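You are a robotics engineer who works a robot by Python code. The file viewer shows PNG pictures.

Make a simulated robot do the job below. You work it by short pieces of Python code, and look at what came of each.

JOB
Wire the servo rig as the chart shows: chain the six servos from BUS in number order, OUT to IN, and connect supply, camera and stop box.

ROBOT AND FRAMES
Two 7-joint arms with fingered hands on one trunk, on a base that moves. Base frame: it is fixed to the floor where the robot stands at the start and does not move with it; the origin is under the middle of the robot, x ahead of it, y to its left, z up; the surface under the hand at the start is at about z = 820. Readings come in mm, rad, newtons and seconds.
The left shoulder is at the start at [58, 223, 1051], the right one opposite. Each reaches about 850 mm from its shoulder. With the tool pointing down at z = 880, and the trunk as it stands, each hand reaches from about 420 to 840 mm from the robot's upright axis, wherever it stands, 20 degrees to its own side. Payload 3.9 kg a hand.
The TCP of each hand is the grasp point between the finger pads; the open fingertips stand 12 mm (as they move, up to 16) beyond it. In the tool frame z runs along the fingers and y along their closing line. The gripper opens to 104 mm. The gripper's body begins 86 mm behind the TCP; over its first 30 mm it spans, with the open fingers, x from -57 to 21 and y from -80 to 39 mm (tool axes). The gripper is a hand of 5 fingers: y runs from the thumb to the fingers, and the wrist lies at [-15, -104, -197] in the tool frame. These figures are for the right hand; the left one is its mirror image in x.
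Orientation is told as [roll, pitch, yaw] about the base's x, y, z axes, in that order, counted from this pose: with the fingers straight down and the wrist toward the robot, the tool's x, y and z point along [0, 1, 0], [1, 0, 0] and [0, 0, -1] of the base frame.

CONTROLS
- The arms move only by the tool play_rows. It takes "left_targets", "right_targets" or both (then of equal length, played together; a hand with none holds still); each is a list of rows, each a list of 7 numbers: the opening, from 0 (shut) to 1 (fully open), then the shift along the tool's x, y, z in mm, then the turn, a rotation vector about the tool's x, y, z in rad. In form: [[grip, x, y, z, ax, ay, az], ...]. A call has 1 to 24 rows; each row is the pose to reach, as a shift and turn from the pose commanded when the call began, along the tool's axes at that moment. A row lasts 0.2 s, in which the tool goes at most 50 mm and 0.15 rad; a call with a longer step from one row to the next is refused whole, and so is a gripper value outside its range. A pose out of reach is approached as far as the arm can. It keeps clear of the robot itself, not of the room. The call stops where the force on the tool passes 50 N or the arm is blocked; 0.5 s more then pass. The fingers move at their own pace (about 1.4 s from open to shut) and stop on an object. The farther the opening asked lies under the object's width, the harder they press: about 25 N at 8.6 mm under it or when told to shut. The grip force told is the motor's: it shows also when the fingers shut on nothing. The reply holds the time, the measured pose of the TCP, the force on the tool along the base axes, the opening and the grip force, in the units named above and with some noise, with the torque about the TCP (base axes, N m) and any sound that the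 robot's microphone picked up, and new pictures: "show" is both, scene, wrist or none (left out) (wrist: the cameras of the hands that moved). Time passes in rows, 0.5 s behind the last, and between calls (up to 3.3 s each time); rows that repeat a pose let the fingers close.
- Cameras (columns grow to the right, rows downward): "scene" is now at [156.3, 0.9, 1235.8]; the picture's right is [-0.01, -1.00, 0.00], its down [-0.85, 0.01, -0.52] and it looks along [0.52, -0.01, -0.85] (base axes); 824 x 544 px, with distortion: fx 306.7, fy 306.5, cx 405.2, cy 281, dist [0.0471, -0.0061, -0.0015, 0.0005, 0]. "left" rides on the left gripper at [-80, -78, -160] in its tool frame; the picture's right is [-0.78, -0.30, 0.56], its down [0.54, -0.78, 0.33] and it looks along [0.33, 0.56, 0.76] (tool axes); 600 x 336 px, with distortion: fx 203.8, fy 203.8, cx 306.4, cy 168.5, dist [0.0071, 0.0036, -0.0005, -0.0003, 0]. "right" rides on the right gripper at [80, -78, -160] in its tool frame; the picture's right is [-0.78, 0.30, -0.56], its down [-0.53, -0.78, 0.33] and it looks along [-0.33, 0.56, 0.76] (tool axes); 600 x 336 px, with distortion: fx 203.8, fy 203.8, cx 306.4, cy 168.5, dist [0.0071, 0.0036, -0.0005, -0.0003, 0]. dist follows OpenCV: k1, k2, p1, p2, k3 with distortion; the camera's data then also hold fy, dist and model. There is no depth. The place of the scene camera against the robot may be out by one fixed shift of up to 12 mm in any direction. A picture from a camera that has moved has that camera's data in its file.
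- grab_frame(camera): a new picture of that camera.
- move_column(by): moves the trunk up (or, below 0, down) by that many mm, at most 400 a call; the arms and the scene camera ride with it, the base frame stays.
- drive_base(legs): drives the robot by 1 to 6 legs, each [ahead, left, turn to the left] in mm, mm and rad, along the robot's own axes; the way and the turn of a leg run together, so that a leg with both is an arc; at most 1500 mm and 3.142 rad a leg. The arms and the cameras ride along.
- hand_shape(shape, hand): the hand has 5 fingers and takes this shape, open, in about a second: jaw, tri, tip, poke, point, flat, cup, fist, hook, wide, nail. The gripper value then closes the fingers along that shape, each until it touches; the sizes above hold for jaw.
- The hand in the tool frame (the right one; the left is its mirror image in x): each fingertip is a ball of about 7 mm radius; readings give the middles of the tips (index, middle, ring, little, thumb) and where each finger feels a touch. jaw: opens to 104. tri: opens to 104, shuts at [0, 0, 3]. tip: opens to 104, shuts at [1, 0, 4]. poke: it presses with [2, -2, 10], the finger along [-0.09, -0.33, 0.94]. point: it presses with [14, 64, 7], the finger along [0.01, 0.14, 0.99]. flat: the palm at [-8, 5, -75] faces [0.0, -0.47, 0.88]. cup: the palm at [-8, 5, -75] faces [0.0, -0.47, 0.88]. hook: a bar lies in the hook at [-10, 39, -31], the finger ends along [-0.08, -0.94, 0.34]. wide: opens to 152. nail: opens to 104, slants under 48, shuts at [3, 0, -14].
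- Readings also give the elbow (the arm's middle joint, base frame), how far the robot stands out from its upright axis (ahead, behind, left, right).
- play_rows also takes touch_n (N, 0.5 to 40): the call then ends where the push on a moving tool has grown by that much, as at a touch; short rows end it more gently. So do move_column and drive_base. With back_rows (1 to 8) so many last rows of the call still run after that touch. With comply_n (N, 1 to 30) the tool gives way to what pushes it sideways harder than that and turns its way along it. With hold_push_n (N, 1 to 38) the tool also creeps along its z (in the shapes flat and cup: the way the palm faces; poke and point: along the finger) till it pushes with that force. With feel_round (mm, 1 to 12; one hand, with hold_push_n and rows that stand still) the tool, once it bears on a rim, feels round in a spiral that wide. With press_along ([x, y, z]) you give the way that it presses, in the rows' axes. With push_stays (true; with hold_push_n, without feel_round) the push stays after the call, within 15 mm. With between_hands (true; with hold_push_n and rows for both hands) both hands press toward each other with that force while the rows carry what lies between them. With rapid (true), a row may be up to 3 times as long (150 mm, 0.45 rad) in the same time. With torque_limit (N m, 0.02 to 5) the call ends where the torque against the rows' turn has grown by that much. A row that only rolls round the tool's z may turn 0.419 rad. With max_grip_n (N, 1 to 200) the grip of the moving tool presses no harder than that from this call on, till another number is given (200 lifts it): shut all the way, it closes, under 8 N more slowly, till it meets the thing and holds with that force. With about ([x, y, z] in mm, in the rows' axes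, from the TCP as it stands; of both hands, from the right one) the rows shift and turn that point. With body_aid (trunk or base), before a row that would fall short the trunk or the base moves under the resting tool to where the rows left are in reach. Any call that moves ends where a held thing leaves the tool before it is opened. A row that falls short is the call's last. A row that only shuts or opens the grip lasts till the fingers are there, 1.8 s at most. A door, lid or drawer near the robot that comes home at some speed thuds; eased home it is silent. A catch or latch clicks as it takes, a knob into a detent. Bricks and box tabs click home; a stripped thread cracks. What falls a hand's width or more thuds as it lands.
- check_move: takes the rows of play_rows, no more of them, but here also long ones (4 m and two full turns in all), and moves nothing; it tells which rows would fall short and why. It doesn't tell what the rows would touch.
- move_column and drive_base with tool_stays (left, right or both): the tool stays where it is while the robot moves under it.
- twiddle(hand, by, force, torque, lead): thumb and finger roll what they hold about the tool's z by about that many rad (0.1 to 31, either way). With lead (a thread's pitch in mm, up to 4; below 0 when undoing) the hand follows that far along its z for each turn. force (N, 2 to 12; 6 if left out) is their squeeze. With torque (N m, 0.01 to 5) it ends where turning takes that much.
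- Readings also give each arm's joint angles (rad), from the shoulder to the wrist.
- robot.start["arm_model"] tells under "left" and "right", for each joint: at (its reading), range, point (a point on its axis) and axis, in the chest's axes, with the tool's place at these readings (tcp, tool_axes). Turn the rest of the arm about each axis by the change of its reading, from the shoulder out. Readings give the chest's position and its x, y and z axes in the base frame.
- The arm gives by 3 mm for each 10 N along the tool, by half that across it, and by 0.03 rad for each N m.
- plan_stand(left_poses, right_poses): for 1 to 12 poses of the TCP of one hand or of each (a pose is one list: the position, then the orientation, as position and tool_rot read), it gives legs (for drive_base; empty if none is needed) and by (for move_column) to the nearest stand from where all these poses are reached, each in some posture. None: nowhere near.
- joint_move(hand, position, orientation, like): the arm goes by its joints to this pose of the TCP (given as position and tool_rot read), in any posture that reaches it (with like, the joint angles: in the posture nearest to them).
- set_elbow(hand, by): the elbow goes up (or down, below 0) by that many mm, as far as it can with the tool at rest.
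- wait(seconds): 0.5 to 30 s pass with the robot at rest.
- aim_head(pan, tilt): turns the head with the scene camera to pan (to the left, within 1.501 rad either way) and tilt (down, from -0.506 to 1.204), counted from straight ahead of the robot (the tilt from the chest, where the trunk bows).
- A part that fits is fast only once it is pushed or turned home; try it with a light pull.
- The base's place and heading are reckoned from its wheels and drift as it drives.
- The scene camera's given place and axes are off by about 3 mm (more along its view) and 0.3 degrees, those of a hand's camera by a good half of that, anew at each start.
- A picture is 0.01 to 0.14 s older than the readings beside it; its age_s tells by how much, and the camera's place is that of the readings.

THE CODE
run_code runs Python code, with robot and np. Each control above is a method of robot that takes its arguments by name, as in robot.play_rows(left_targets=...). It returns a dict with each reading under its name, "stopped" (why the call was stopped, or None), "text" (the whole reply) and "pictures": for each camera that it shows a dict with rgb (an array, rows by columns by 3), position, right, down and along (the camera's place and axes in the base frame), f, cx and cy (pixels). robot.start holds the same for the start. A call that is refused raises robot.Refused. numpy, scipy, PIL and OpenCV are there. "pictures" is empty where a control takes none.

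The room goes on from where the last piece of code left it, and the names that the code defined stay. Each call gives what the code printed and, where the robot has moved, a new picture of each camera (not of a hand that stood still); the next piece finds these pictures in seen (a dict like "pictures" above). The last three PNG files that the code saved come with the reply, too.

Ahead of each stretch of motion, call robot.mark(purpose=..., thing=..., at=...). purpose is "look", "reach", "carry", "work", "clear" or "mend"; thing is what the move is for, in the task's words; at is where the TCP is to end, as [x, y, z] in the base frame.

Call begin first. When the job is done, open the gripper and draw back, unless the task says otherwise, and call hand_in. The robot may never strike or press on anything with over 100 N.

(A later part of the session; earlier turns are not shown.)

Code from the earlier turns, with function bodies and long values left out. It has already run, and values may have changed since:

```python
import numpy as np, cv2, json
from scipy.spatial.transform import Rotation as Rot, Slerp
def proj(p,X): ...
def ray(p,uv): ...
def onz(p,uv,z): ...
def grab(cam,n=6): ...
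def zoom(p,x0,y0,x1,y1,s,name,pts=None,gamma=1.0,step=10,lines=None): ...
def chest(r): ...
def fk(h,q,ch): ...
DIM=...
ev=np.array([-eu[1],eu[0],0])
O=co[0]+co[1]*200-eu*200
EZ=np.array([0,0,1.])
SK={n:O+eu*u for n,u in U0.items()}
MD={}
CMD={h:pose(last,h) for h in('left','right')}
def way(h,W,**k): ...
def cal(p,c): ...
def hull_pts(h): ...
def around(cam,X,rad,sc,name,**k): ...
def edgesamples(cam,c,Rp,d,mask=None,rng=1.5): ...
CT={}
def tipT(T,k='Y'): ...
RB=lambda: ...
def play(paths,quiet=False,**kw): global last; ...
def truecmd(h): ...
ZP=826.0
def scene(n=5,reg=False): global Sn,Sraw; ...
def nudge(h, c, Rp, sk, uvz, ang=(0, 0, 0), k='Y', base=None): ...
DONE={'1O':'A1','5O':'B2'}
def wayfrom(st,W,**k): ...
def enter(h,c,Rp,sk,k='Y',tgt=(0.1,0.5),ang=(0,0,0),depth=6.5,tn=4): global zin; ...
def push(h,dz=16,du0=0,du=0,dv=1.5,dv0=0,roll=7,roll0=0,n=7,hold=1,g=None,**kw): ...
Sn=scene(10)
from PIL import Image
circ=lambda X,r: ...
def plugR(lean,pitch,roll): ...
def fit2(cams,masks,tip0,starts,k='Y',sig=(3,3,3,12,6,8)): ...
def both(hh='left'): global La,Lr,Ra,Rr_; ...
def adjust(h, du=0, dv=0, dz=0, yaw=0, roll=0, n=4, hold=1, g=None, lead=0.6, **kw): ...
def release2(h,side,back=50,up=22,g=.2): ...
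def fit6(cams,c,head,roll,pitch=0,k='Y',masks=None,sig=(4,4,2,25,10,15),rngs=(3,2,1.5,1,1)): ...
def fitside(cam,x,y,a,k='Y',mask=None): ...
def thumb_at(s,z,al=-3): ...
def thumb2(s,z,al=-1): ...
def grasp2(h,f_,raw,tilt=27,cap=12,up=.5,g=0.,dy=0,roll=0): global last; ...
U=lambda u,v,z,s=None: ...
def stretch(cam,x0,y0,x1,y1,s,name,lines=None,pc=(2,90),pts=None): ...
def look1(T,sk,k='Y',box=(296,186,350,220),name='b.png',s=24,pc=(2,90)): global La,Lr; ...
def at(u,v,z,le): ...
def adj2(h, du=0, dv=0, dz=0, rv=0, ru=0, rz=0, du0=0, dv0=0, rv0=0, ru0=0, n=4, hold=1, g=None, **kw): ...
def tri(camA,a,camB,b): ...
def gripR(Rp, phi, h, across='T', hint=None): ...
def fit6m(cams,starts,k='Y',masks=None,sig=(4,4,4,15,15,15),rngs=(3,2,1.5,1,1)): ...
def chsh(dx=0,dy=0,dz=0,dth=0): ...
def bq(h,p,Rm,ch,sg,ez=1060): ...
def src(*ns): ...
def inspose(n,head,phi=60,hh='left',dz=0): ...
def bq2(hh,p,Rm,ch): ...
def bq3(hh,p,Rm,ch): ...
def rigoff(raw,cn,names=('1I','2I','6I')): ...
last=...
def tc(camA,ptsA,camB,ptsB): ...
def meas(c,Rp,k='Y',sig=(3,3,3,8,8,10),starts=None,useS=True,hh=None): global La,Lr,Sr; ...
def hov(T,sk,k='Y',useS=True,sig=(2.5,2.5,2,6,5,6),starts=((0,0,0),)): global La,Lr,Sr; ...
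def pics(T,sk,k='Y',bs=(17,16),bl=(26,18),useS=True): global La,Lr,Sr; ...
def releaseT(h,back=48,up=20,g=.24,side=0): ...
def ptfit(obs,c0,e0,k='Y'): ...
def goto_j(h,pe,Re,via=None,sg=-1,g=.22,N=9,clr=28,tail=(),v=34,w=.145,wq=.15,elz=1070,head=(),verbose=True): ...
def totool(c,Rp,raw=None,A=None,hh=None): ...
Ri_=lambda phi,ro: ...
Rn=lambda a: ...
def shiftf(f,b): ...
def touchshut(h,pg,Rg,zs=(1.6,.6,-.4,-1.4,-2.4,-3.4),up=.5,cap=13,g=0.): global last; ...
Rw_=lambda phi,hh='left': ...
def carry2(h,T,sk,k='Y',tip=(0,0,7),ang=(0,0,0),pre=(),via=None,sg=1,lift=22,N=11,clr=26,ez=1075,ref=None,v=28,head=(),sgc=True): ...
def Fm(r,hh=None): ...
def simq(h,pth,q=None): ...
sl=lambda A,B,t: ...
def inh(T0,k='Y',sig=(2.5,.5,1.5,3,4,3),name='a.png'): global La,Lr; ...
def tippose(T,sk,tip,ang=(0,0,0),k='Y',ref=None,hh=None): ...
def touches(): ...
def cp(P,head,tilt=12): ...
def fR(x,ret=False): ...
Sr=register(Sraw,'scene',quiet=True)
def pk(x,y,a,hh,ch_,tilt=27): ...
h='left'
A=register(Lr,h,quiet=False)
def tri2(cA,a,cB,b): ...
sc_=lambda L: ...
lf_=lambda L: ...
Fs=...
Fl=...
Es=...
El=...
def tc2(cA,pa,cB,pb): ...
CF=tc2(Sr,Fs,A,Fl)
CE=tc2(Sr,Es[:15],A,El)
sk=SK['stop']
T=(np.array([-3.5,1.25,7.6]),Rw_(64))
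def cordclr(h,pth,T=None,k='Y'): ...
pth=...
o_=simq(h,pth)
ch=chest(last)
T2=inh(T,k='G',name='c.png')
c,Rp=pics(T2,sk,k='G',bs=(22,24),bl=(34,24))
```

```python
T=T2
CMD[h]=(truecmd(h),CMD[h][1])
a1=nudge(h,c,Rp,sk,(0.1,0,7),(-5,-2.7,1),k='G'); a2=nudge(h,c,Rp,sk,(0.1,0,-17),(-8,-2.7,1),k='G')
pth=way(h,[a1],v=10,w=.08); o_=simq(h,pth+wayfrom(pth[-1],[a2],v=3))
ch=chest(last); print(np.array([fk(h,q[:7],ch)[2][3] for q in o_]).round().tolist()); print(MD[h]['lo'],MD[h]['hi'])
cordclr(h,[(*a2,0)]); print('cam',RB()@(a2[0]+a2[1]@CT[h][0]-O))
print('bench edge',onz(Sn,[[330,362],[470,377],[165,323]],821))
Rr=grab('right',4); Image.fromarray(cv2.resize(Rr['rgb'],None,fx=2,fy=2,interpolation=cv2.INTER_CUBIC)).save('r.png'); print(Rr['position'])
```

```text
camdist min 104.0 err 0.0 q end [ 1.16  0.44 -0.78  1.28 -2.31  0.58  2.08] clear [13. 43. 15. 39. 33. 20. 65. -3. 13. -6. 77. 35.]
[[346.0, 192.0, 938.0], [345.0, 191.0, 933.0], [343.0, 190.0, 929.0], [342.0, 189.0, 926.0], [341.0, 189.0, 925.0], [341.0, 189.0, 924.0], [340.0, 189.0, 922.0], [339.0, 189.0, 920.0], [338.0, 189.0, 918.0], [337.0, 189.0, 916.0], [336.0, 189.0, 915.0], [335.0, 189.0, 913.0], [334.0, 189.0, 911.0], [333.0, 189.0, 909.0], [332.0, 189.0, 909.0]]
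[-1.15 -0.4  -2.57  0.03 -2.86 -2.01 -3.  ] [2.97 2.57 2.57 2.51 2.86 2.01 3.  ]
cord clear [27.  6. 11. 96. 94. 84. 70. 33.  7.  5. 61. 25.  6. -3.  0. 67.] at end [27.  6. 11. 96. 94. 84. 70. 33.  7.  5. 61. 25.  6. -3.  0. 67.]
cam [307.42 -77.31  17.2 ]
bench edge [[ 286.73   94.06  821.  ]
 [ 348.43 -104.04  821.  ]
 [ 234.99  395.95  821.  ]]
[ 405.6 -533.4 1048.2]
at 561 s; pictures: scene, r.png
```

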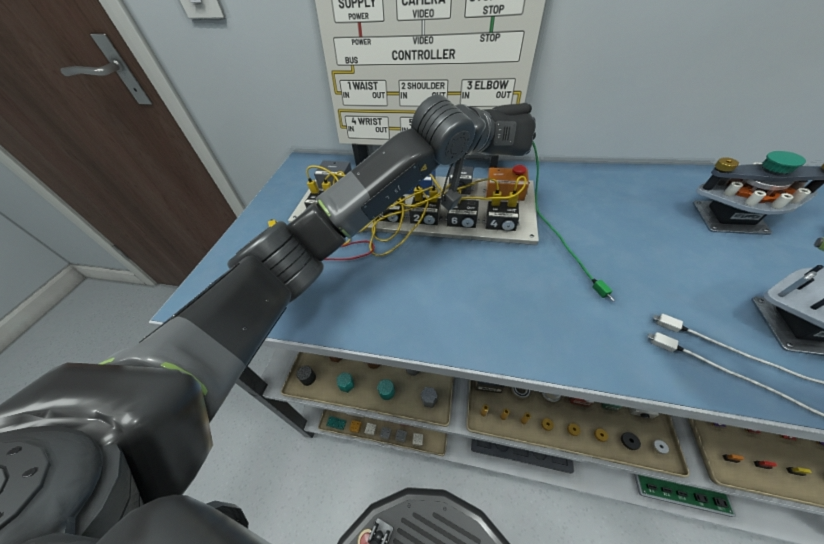

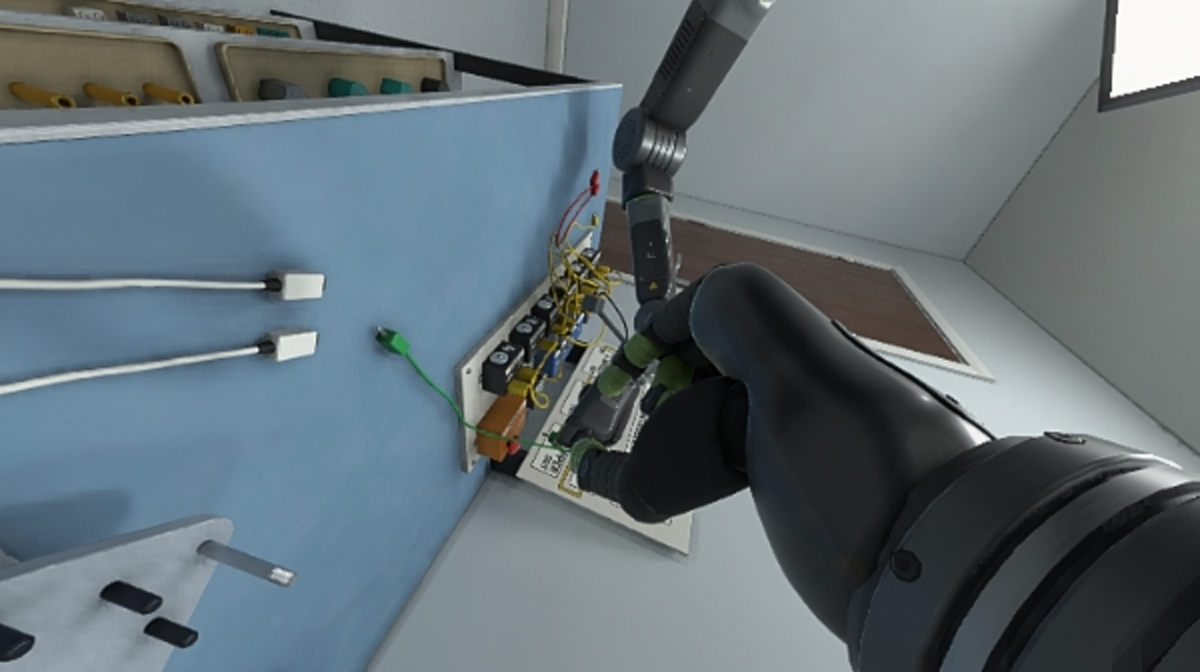

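```python
r=play({h:pth+[pth[-1]]},touch_n=4)
T2=inh(T,k='G',name='c.png',sig=(1.5,.5,1.,3,3,3))
c,Rp=pics(T2,sk,k='G',bs=(16,16),bl=(26,18)); touches()
```

```text
t 563.5 stopped None
  left [786.2 -17.9 911.5] dcmd [ 0.41 -0.31 -0.13] drot [ 0.19 -0.3   0.01] F [0.8, 0.5, -0.2] T [0.01, 0.01, -0.03] w 13.6 gf 5.2 q [ 1.22  0.44 -0.79  1.29 -2.33  0.67  2.09] 
    tips [-0.9, 13.4, 3.5] [-0.7, -13.1, 2.8]
   left_touch [[-1.3, 7.6, 4.0], None, None, None, [0.2, -7.9, 3.0]]
   left joints allow a turn about the tool's z of [4.538, -0.524]
in hand: shift [ 0.02 -0.    0.13] turn(roll,pitch,yaw) [0.33 0.83 0.35] score 50.8 53
[-3.35  0.66  6.74] [-0.86 -0.08  0.5 ] [-0.09  1.    0.  ] phi 60.2
centre z 906.2 rel pinch (axis,W,T) [-4.77  0.27  0.9 ]
tip rel socket (u,v,z) [-0.11 -0.15  7.16] axis [-0.    0.02 -1.  ] width dir [ 1.   -0.02 -0.  ]
angles [ 0.07  1.28 -1.31]
touch pts [array([ 7.1, -3.1, 35.9]), array([-8.5, -3.6, 36.4])] mid [-0.7  -3.35 36.15]
at 563 s; pictures: scene, left, c.png, a.png, b.png
```

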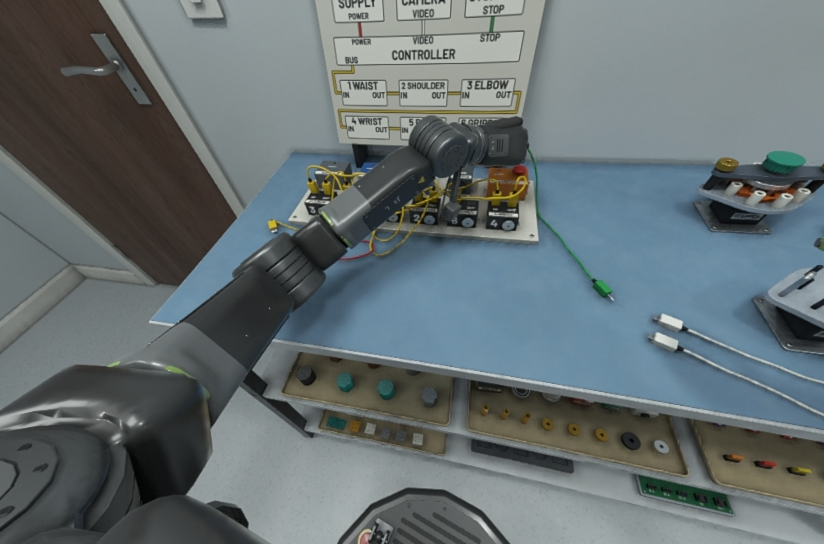

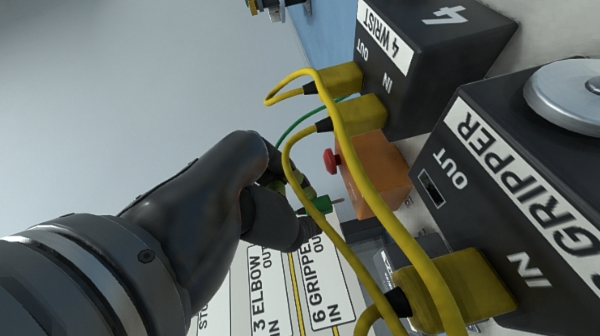

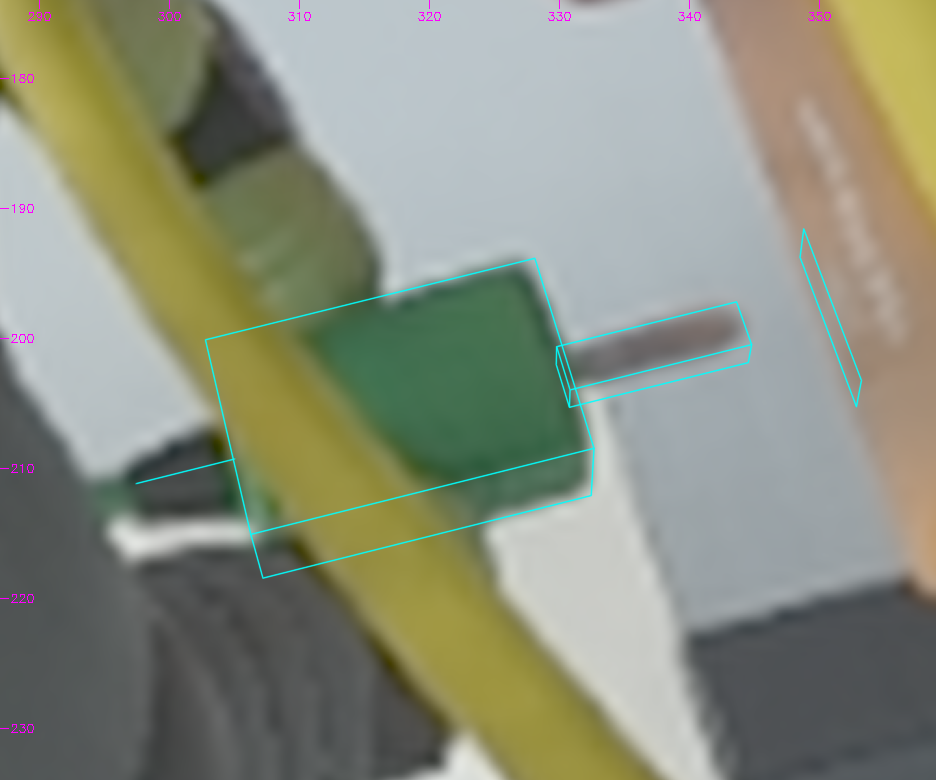

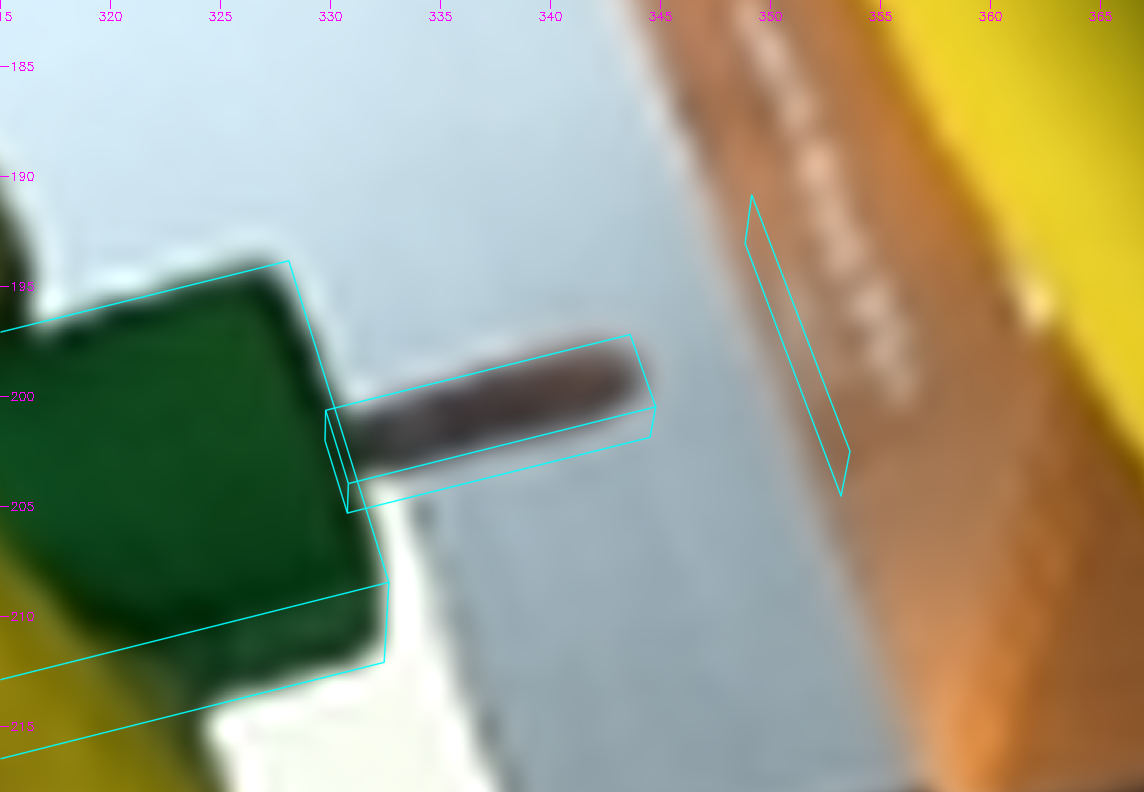

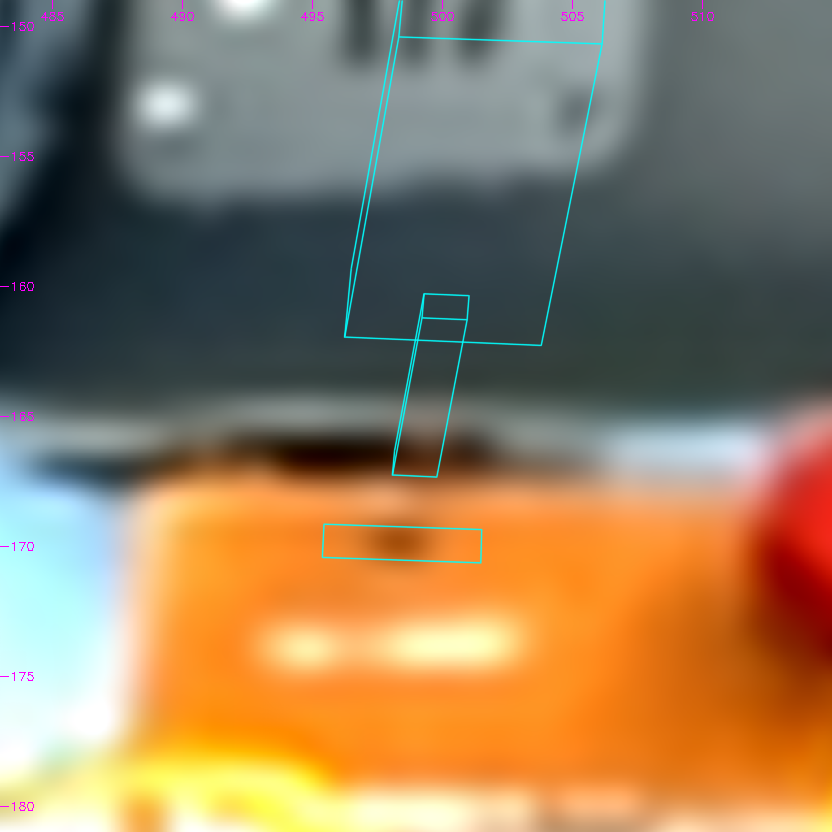

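```python
T=T2
robot.mark(purpose='work',thing='push the green plug into the stop box',at=[float(x) for x in tippose(T,sk,(0,0,-13),k='G')[0]])
enter(h,c,Rp,sk,k='G',tgt=(-0.4,0.3),depth=8,tn=2.5)
Fm(last); touches()
c,Rp=pics(T,sk,k='G',bs=(16,16),bl=(30,20),useS=False)
```

```text
t 565.5 stopped stopped in row 7 (left hand): the force on the tool changed by as much as was asked; the commanded pose now lies on the row's line, as far along as the tool got
  left [786.7 -17.4 900.9] dcmd [0. 0. 0.] drot [0. 0. 0.] F [-0.3, 0.0, 0.0] T [0.0, 0.03, 0.0] w 11.7 gf 7.2 q [ 1.2   0.43 -0.79  1.28 -2.33  0.65  2.08] 
    tips [-0.9, 13.4, 3.5] [1.5, -13.0, 2.9]
   left_touch [[-0.1, 7.7, 5.0], None, None, None, [0.5, -8.2, 2.6]]
   left joints allow a turn about the tool's z of [4.538, -0.524]
   stopped in row 7 (left hand) the force on the tool changed by as much as was asked; the commanded pose now lies on the row's line, as far along as the tool got
moved [ -0.36   0.61 -10.6 ] -> tip z about -3.4
F uvz [-0.1 -0.3  0. ] heard None
touch pts [array([ 6.7, -1.1, 25.9]), array([-9.2, -3.2, 26.2])] mid [-1.25 -2.15 26.05]
tip rel socket (u,v,z) [ 0.21 -0.02 -4.45] axis [-0.    0.03 -1.  ] width dir [ 1.   -0.02 -0.  ]
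angles [ 0.11  1.42 -1.31]
at 565 s; pictures: scene, left, a.png
```

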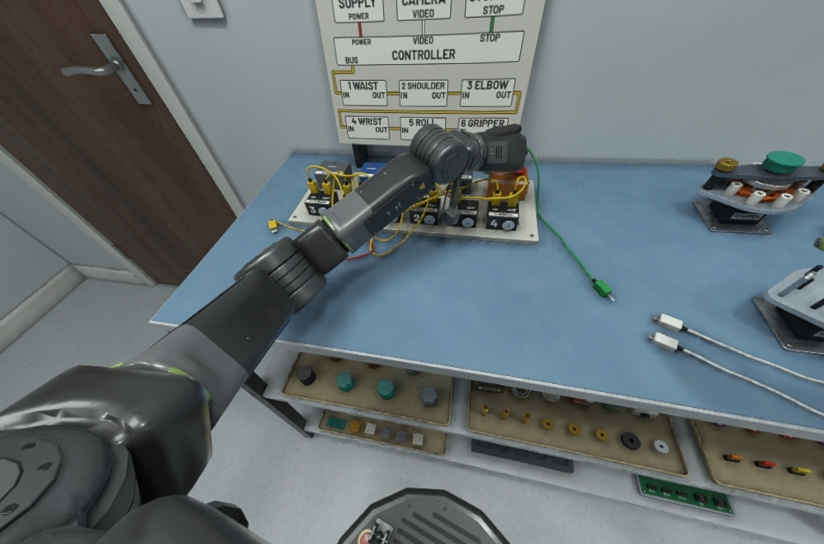

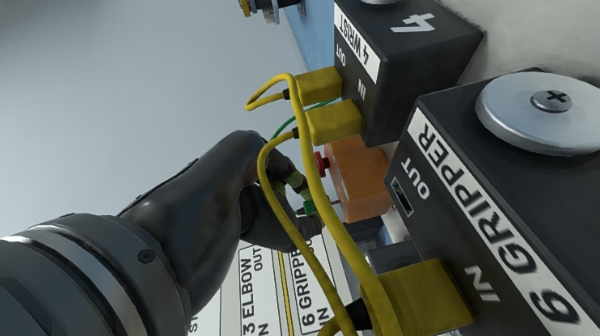

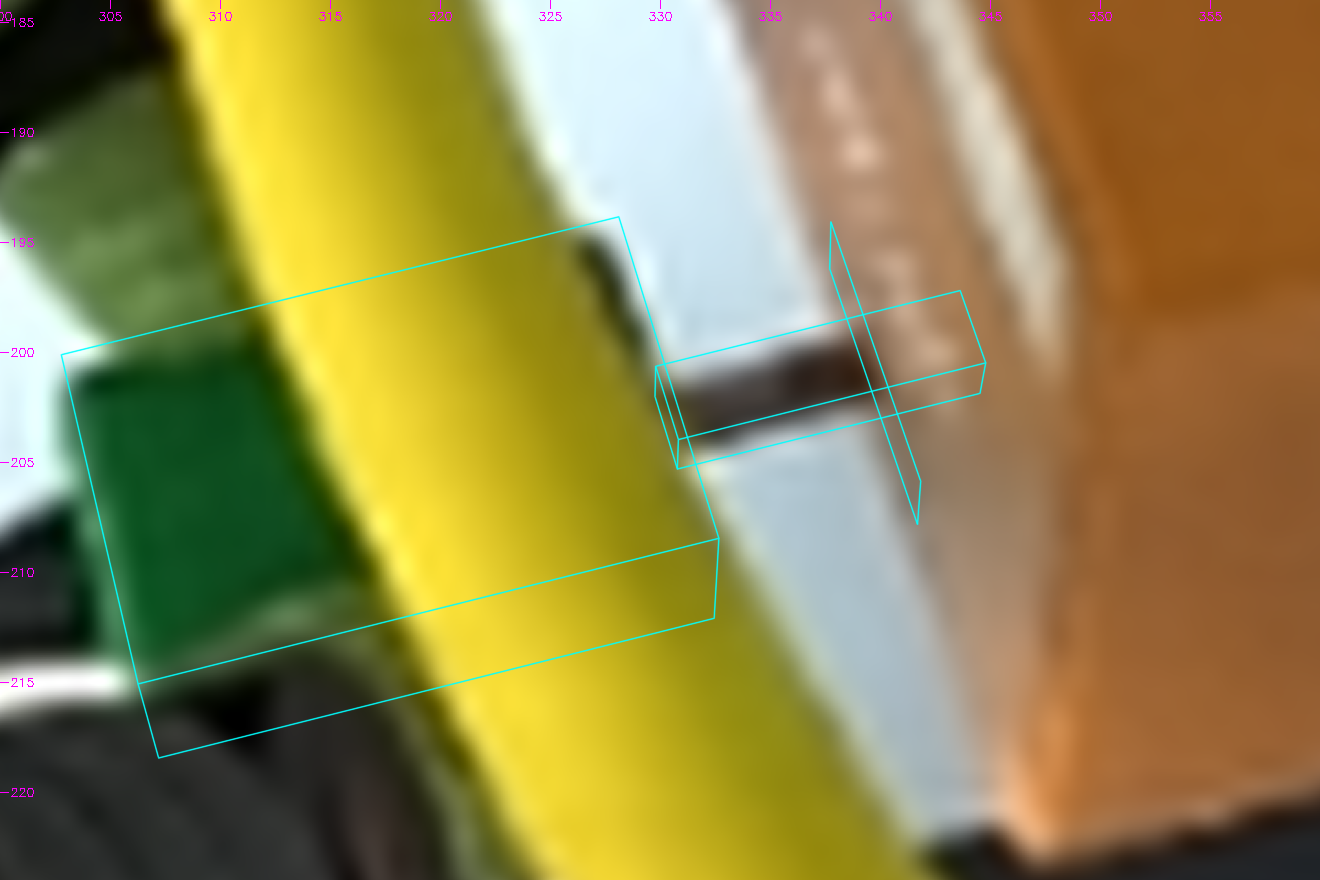

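```python
r=push(h,dz=15.5,du=-1.0,dv=1.8,roll=4,n=8)
Fm(r); touches()
c,Rp=pics(T,sk,k='G',bs=(16,16),bl=(34,24),useS=False)
```

```text
t 567.4 stopped None
  left [785.9 -16.3 892.6] dcmd [-2.22 -0.69  8.49] drot [ 0.06 -0.71  0.22] F [-3.4, -0.1, 9.2] T [0.03, -0.02, -0.03] w 11.6 gf 12.1 q [ 1.15  0.43 -0.76  1.27 -2.32  0.56  2.07] 
    tips [-0.9, 13.4, 3.5] [2.8, -12.0, 1.8]
   left_touch [[0.2, 9.0, 4.2], None, None, None, [1.9, -6.7, 3.1]]
   left joints allow a turn about the tool's z of [4.538, -0.873]
F uvz [-0.7 -3.3  9.2] heard None
touch pts [array([ 6.8, -2.1, 19.1]), array([-9.1, -2.6, 18.6])] mid [-1.15 -2.35 18.85]
tip rel socket (u,v,z) [  2.98   0.11 -12.4 ] axis [ 0.07  0.04 -1.  ] width dir [ 1.   -0.03  0.07]
angles [-4.28  2.14 -1.51]
at 567 s; pictures: scene, left, a.png
```

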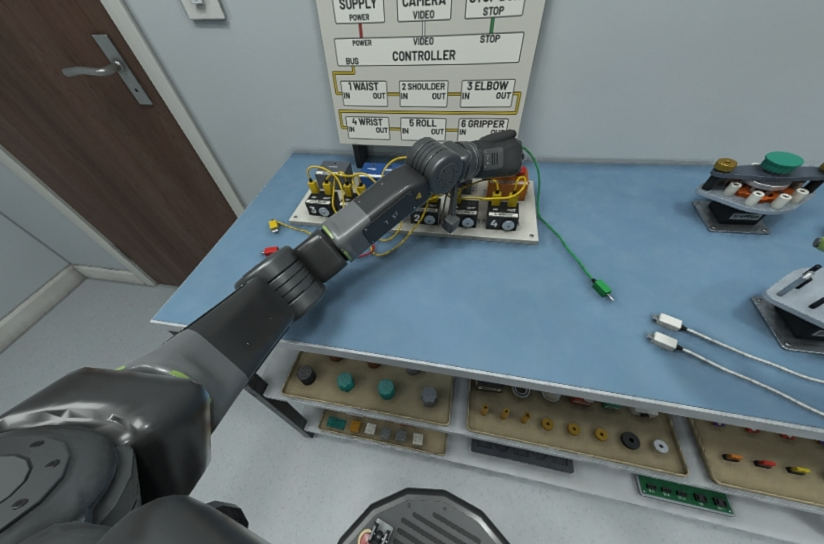

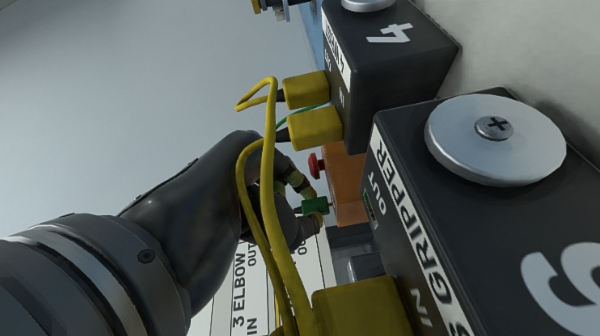

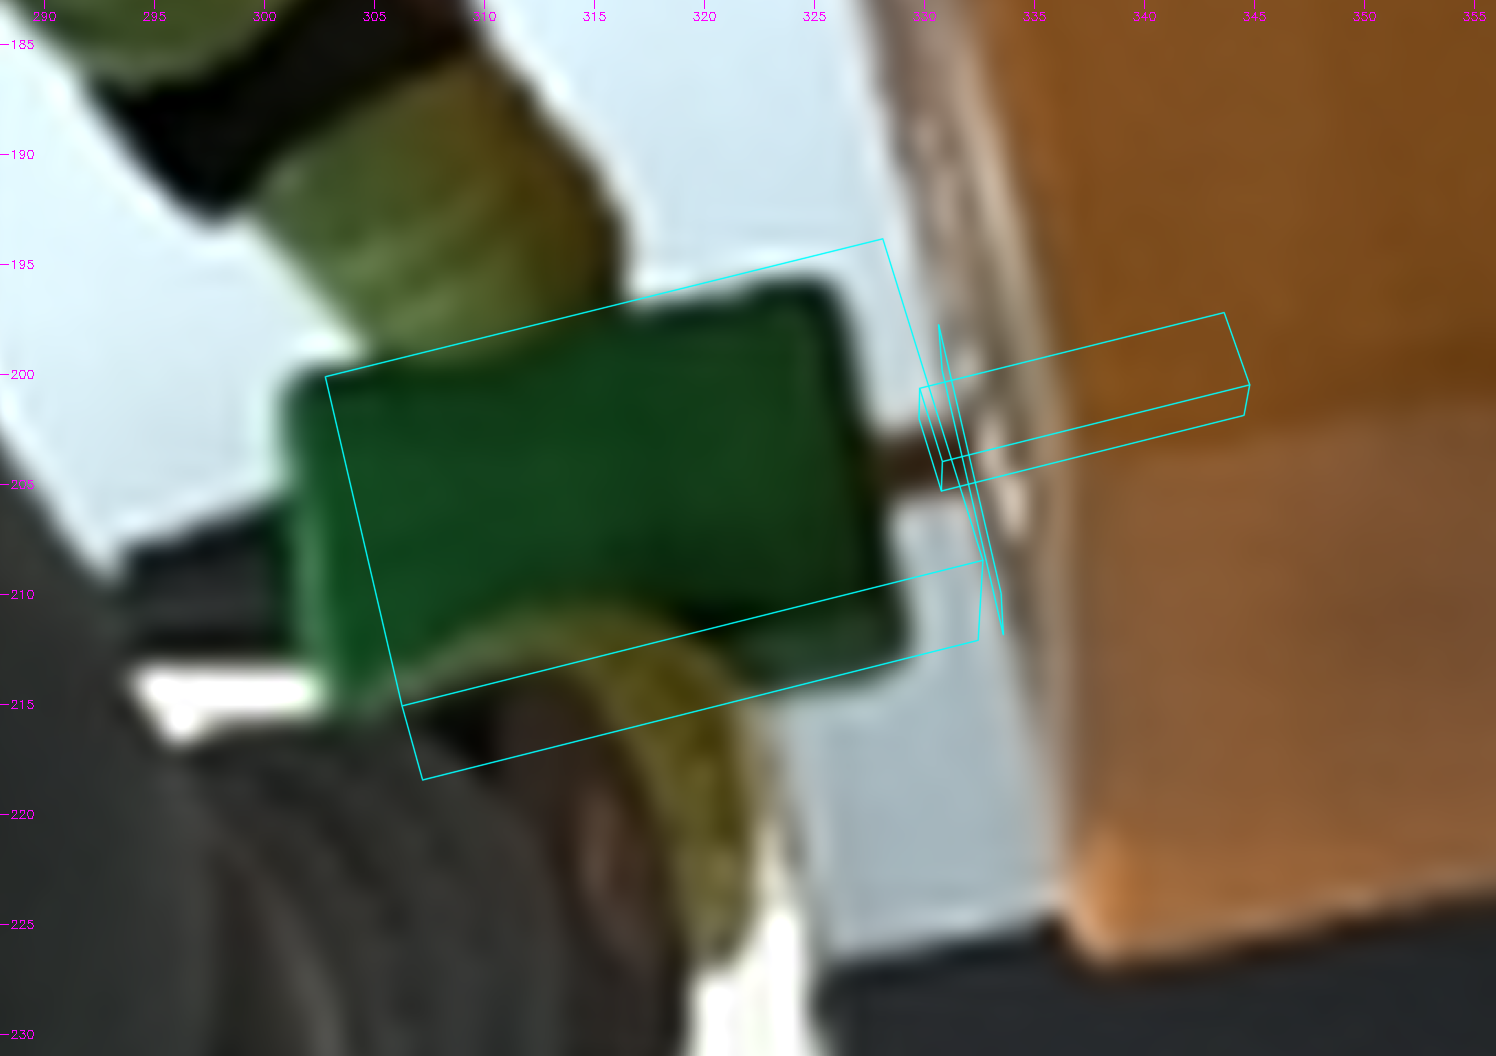

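```python
r=push(h,dz=6,du=0.2,dv=0.4,roll=1,n=4)
Fm(r); touches()
c,Rp=pics(T,sk,k='G',bs=(16,16),bl=(34,24),useS=False)
```

```text
t 568.5 stopped None
  left [786.8 -16.2 889.1] dcmd [-1.36 -0.09 10.72] drot [-0.16 -0.67 -0.08] F [-6.0, 1.0, 11.4] T [0.01, -0.03, 0.0] w 12.2 gf 11.3 q [ 1.14  0.43 -0.76  1.26 -2.29  0.54  2.05] 
    tips [-0.9, 13.4, 3.5] [2.8, -12.0, 1.8]
   left_touch [[0.2, 9.2, 3.7], None, None, None, [0.9, -6.9, 2.5]]
   left joints allow a turn about the tool's z of [4.538, -1.047]
   heard snap
F uvz [-2.4 -5.6 11.4] heard snap
touch pts [array([ 7.1, -1.7, 16. ]), array([-9. , -2.6, 14.3])] mid [-0.95 -2.15 15.15]
tip rel socket (u,v,z) [  1.39   1.93 -16.14] axis [ 0.08  0.04 -1.  ] width dir [ 1.   -0.01  0.08]
angles [-4.57  2.29 -0.8 ]
at 569 s; pictures: scene, left, a.png
```

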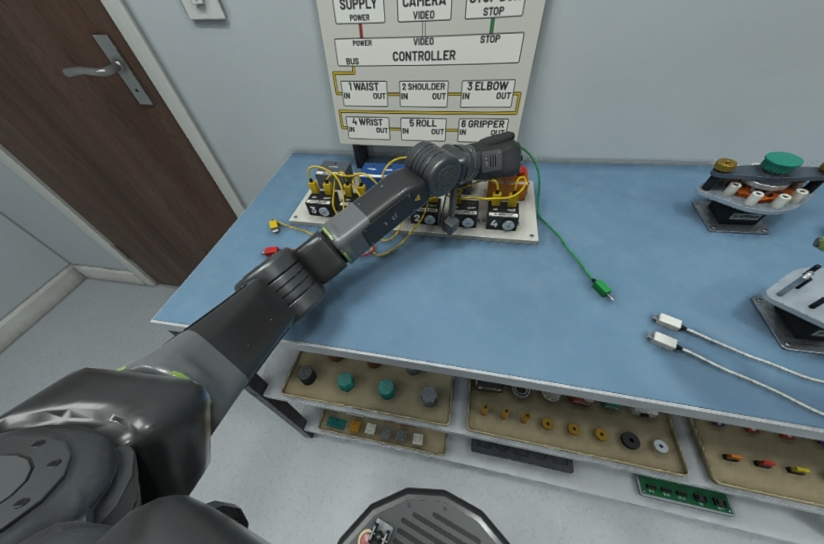

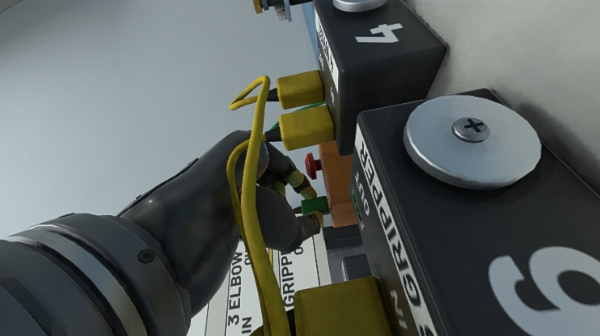

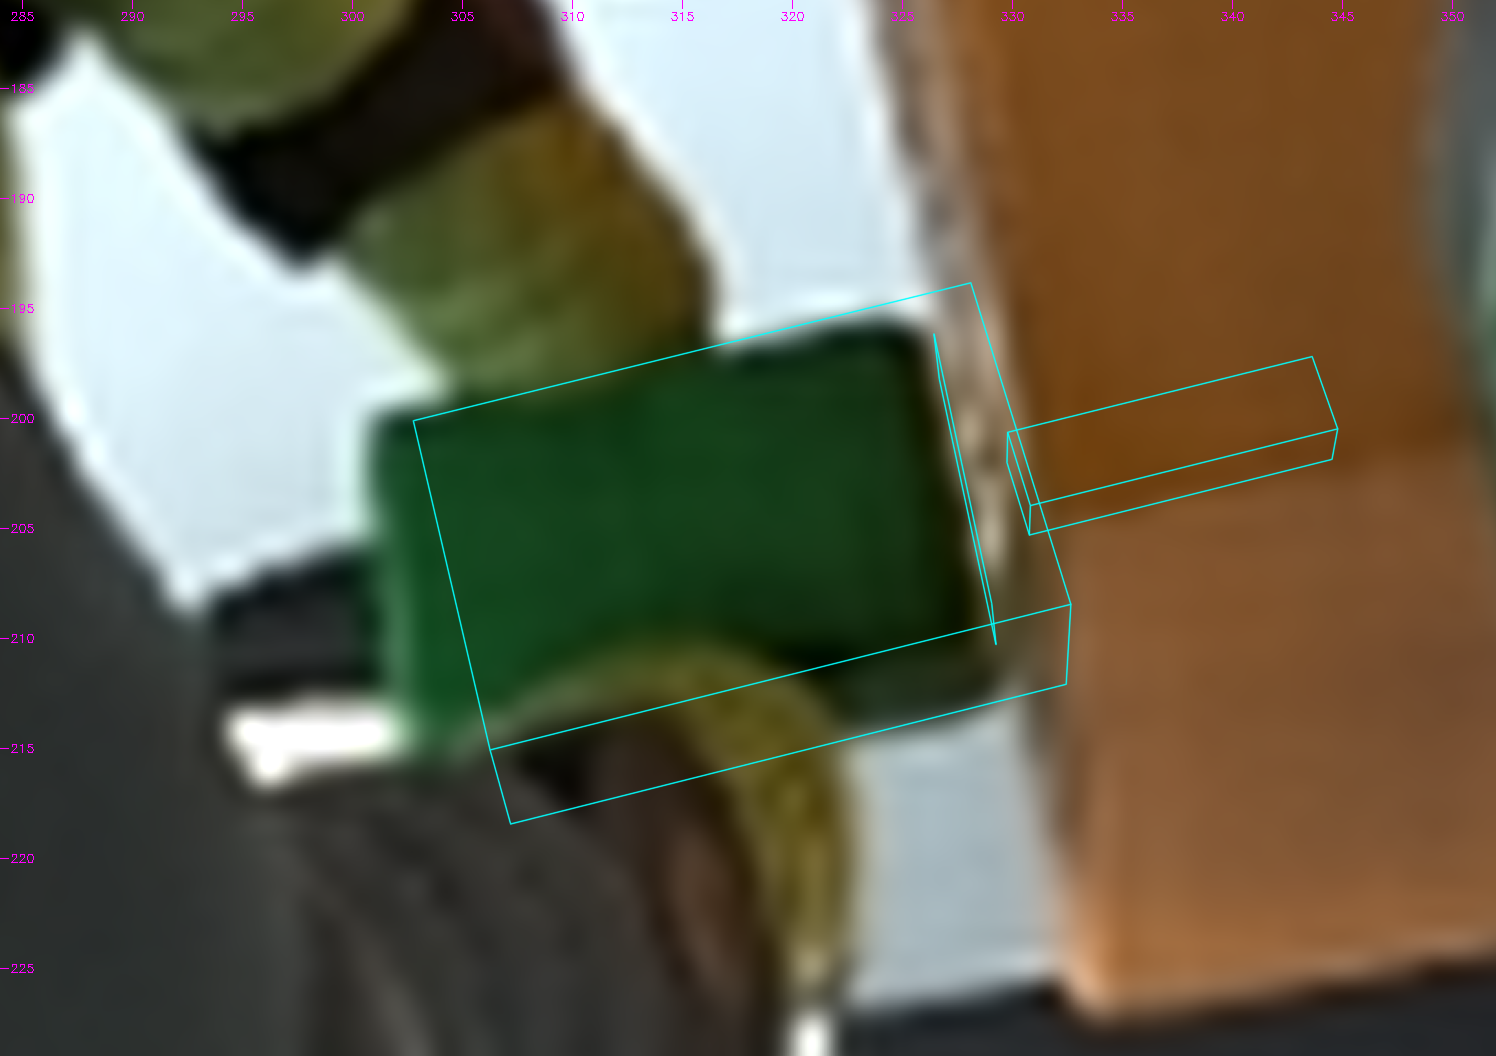

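```python
DONE['stop']='G1'
rows,end=release2(h,-3,back=40,up=62)
q_=rows[-1][0]
pth=rows+wayfrom(rows[-1],[(q_-ev*12+EZ*14,end[1],.22),end],v=16,rnd=8)
cordclr(h,pth[3:]); o_=simq(h,pth)
robot.mark(purpose='clear',thing='green plug in the stop box',at=[float(x) for x in end[0]])
r=play({h:pth},touch_n=16)
print(r.get('heard'))
scene(8); zoom(Sn,470,140,640,320,6,'a.png',gamma=.8)
```

```text
cord clear [29.  6. 14. 93. 87. 73. 74. 18. 10.  8. 64. 29. 12.  3.  4. 52.] at end [ 78.  71.  56. 109.  98.  82. 113.  41.  60.  43. 120.  90.  70.  70.  55.  58.]
camdist min 105.0 err 0.001 q end [ 1.15  0.48 -0.68  1.5  -2.39  0.76  2.21] clear [  8.  34.   7.  37.  30.  17.  61.  -7.  12. -11.  73.  30.]
t 572.9 stopped None
  left [747.8 -22.2 953.9] dcmd [-0.28  0.71  1.3 ] drot [-0.08  0.11  0.08] F [0.0, 0.3, -0.6] T [0.01, -0.01, -0.03] w 26.3 gf 0.2 q [ 1.17  0.49 -0.7   1.51 -2.39  0.76  2.23] 
    tips [-0.3, 20.0, 3.9] [-0.3, -19.9, 3.0]
   left joints allow a turn about the tool's z of [4.538, -0.524]
None
at 573 s; pictures: scene, left, a.png
```

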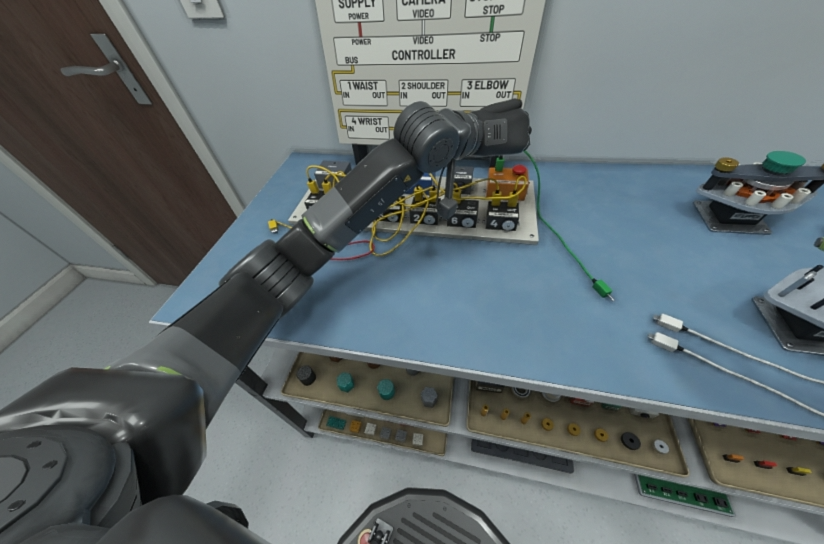

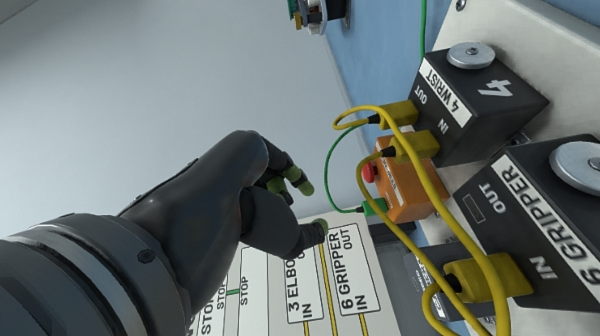

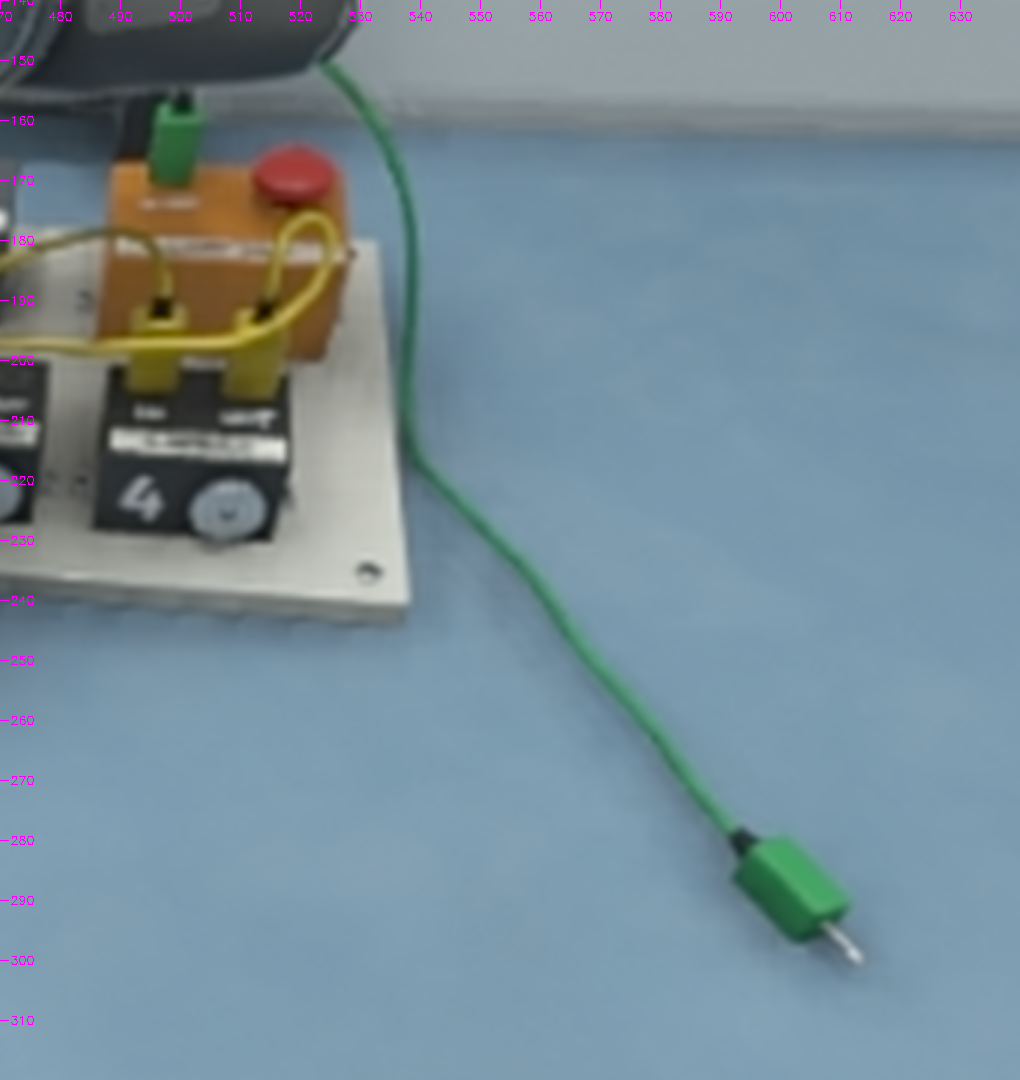

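```python
scene(12); Rr=grab('right',8); Ra=cal(Rr,'right')
a_=onz(Sn,[[601.7,288]],ZP+1)[0]; b_=onz(Sn,[[613,300]],ZP+1)[0]; hd=np.degrees(np.arctan2(*(b_-a_)[[1,0]])); print(a_,b_,hd)
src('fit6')
for ro in (0,35,60,90,-35,-60):
    try:
        c,Rp=fit6([Sn],a_+EZ*2,hd,ro,pitch=0,k='G',masks=[None],sig=(4,4,2,10,5,20),rngs=(3,2,1.5,1,1))
        sc=[sum(q[4] for q in edgesamples(cm,c,Rp,DIM['G'],None,.6)) for cm in (Sn,Ra)]
        print(ro,c,Rot.from_matrix(Rp).as_euler('ZYX',degrees=True),sc)
    except Exception as e: print(ro,e)
around(Sn,a_,16,30,'a.png',gamma=.7); around(Ra,a_,16,30,'b.png',gamma=.7)
```

```text
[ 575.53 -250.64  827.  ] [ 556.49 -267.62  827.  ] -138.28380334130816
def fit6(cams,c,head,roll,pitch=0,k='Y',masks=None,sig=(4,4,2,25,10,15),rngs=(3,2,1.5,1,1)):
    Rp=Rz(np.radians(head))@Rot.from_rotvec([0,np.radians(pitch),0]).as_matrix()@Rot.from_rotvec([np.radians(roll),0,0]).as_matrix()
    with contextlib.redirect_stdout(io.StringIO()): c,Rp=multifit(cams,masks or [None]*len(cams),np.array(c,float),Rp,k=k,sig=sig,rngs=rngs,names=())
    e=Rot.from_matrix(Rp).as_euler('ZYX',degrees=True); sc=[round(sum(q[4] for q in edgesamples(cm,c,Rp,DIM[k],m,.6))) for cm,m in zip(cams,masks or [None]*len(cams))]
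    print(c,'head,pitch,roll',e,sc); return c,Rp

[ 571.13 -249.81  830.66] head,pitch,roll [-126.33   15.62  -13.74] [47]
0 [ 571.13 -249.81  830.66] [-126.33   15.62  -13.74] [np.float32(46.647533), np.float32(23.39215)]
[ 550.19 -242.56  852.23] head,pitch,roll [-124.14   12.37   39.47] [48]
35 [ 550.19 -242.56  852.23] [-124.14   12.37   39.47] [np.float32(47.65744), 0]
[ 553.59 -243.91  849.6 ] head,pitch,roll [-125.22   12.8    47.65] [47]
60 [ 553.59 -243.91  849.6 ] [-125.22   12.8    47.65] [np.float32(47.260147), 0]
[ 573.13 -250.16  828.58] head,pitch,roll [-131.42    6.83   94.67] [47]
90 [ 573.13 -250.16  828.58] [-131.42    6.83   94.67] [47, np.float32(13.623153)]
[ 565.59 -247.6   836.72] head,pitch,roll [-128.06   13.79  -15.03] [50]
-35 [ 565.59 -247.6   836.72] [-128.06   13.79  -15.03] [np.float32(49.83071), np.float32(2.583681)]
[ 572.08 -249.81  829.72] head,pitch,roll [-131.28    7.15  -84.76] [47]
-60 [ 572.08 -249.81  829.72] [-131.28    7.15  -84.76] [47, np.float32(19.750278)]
at 573 s; pictures: a.png, b.png
```

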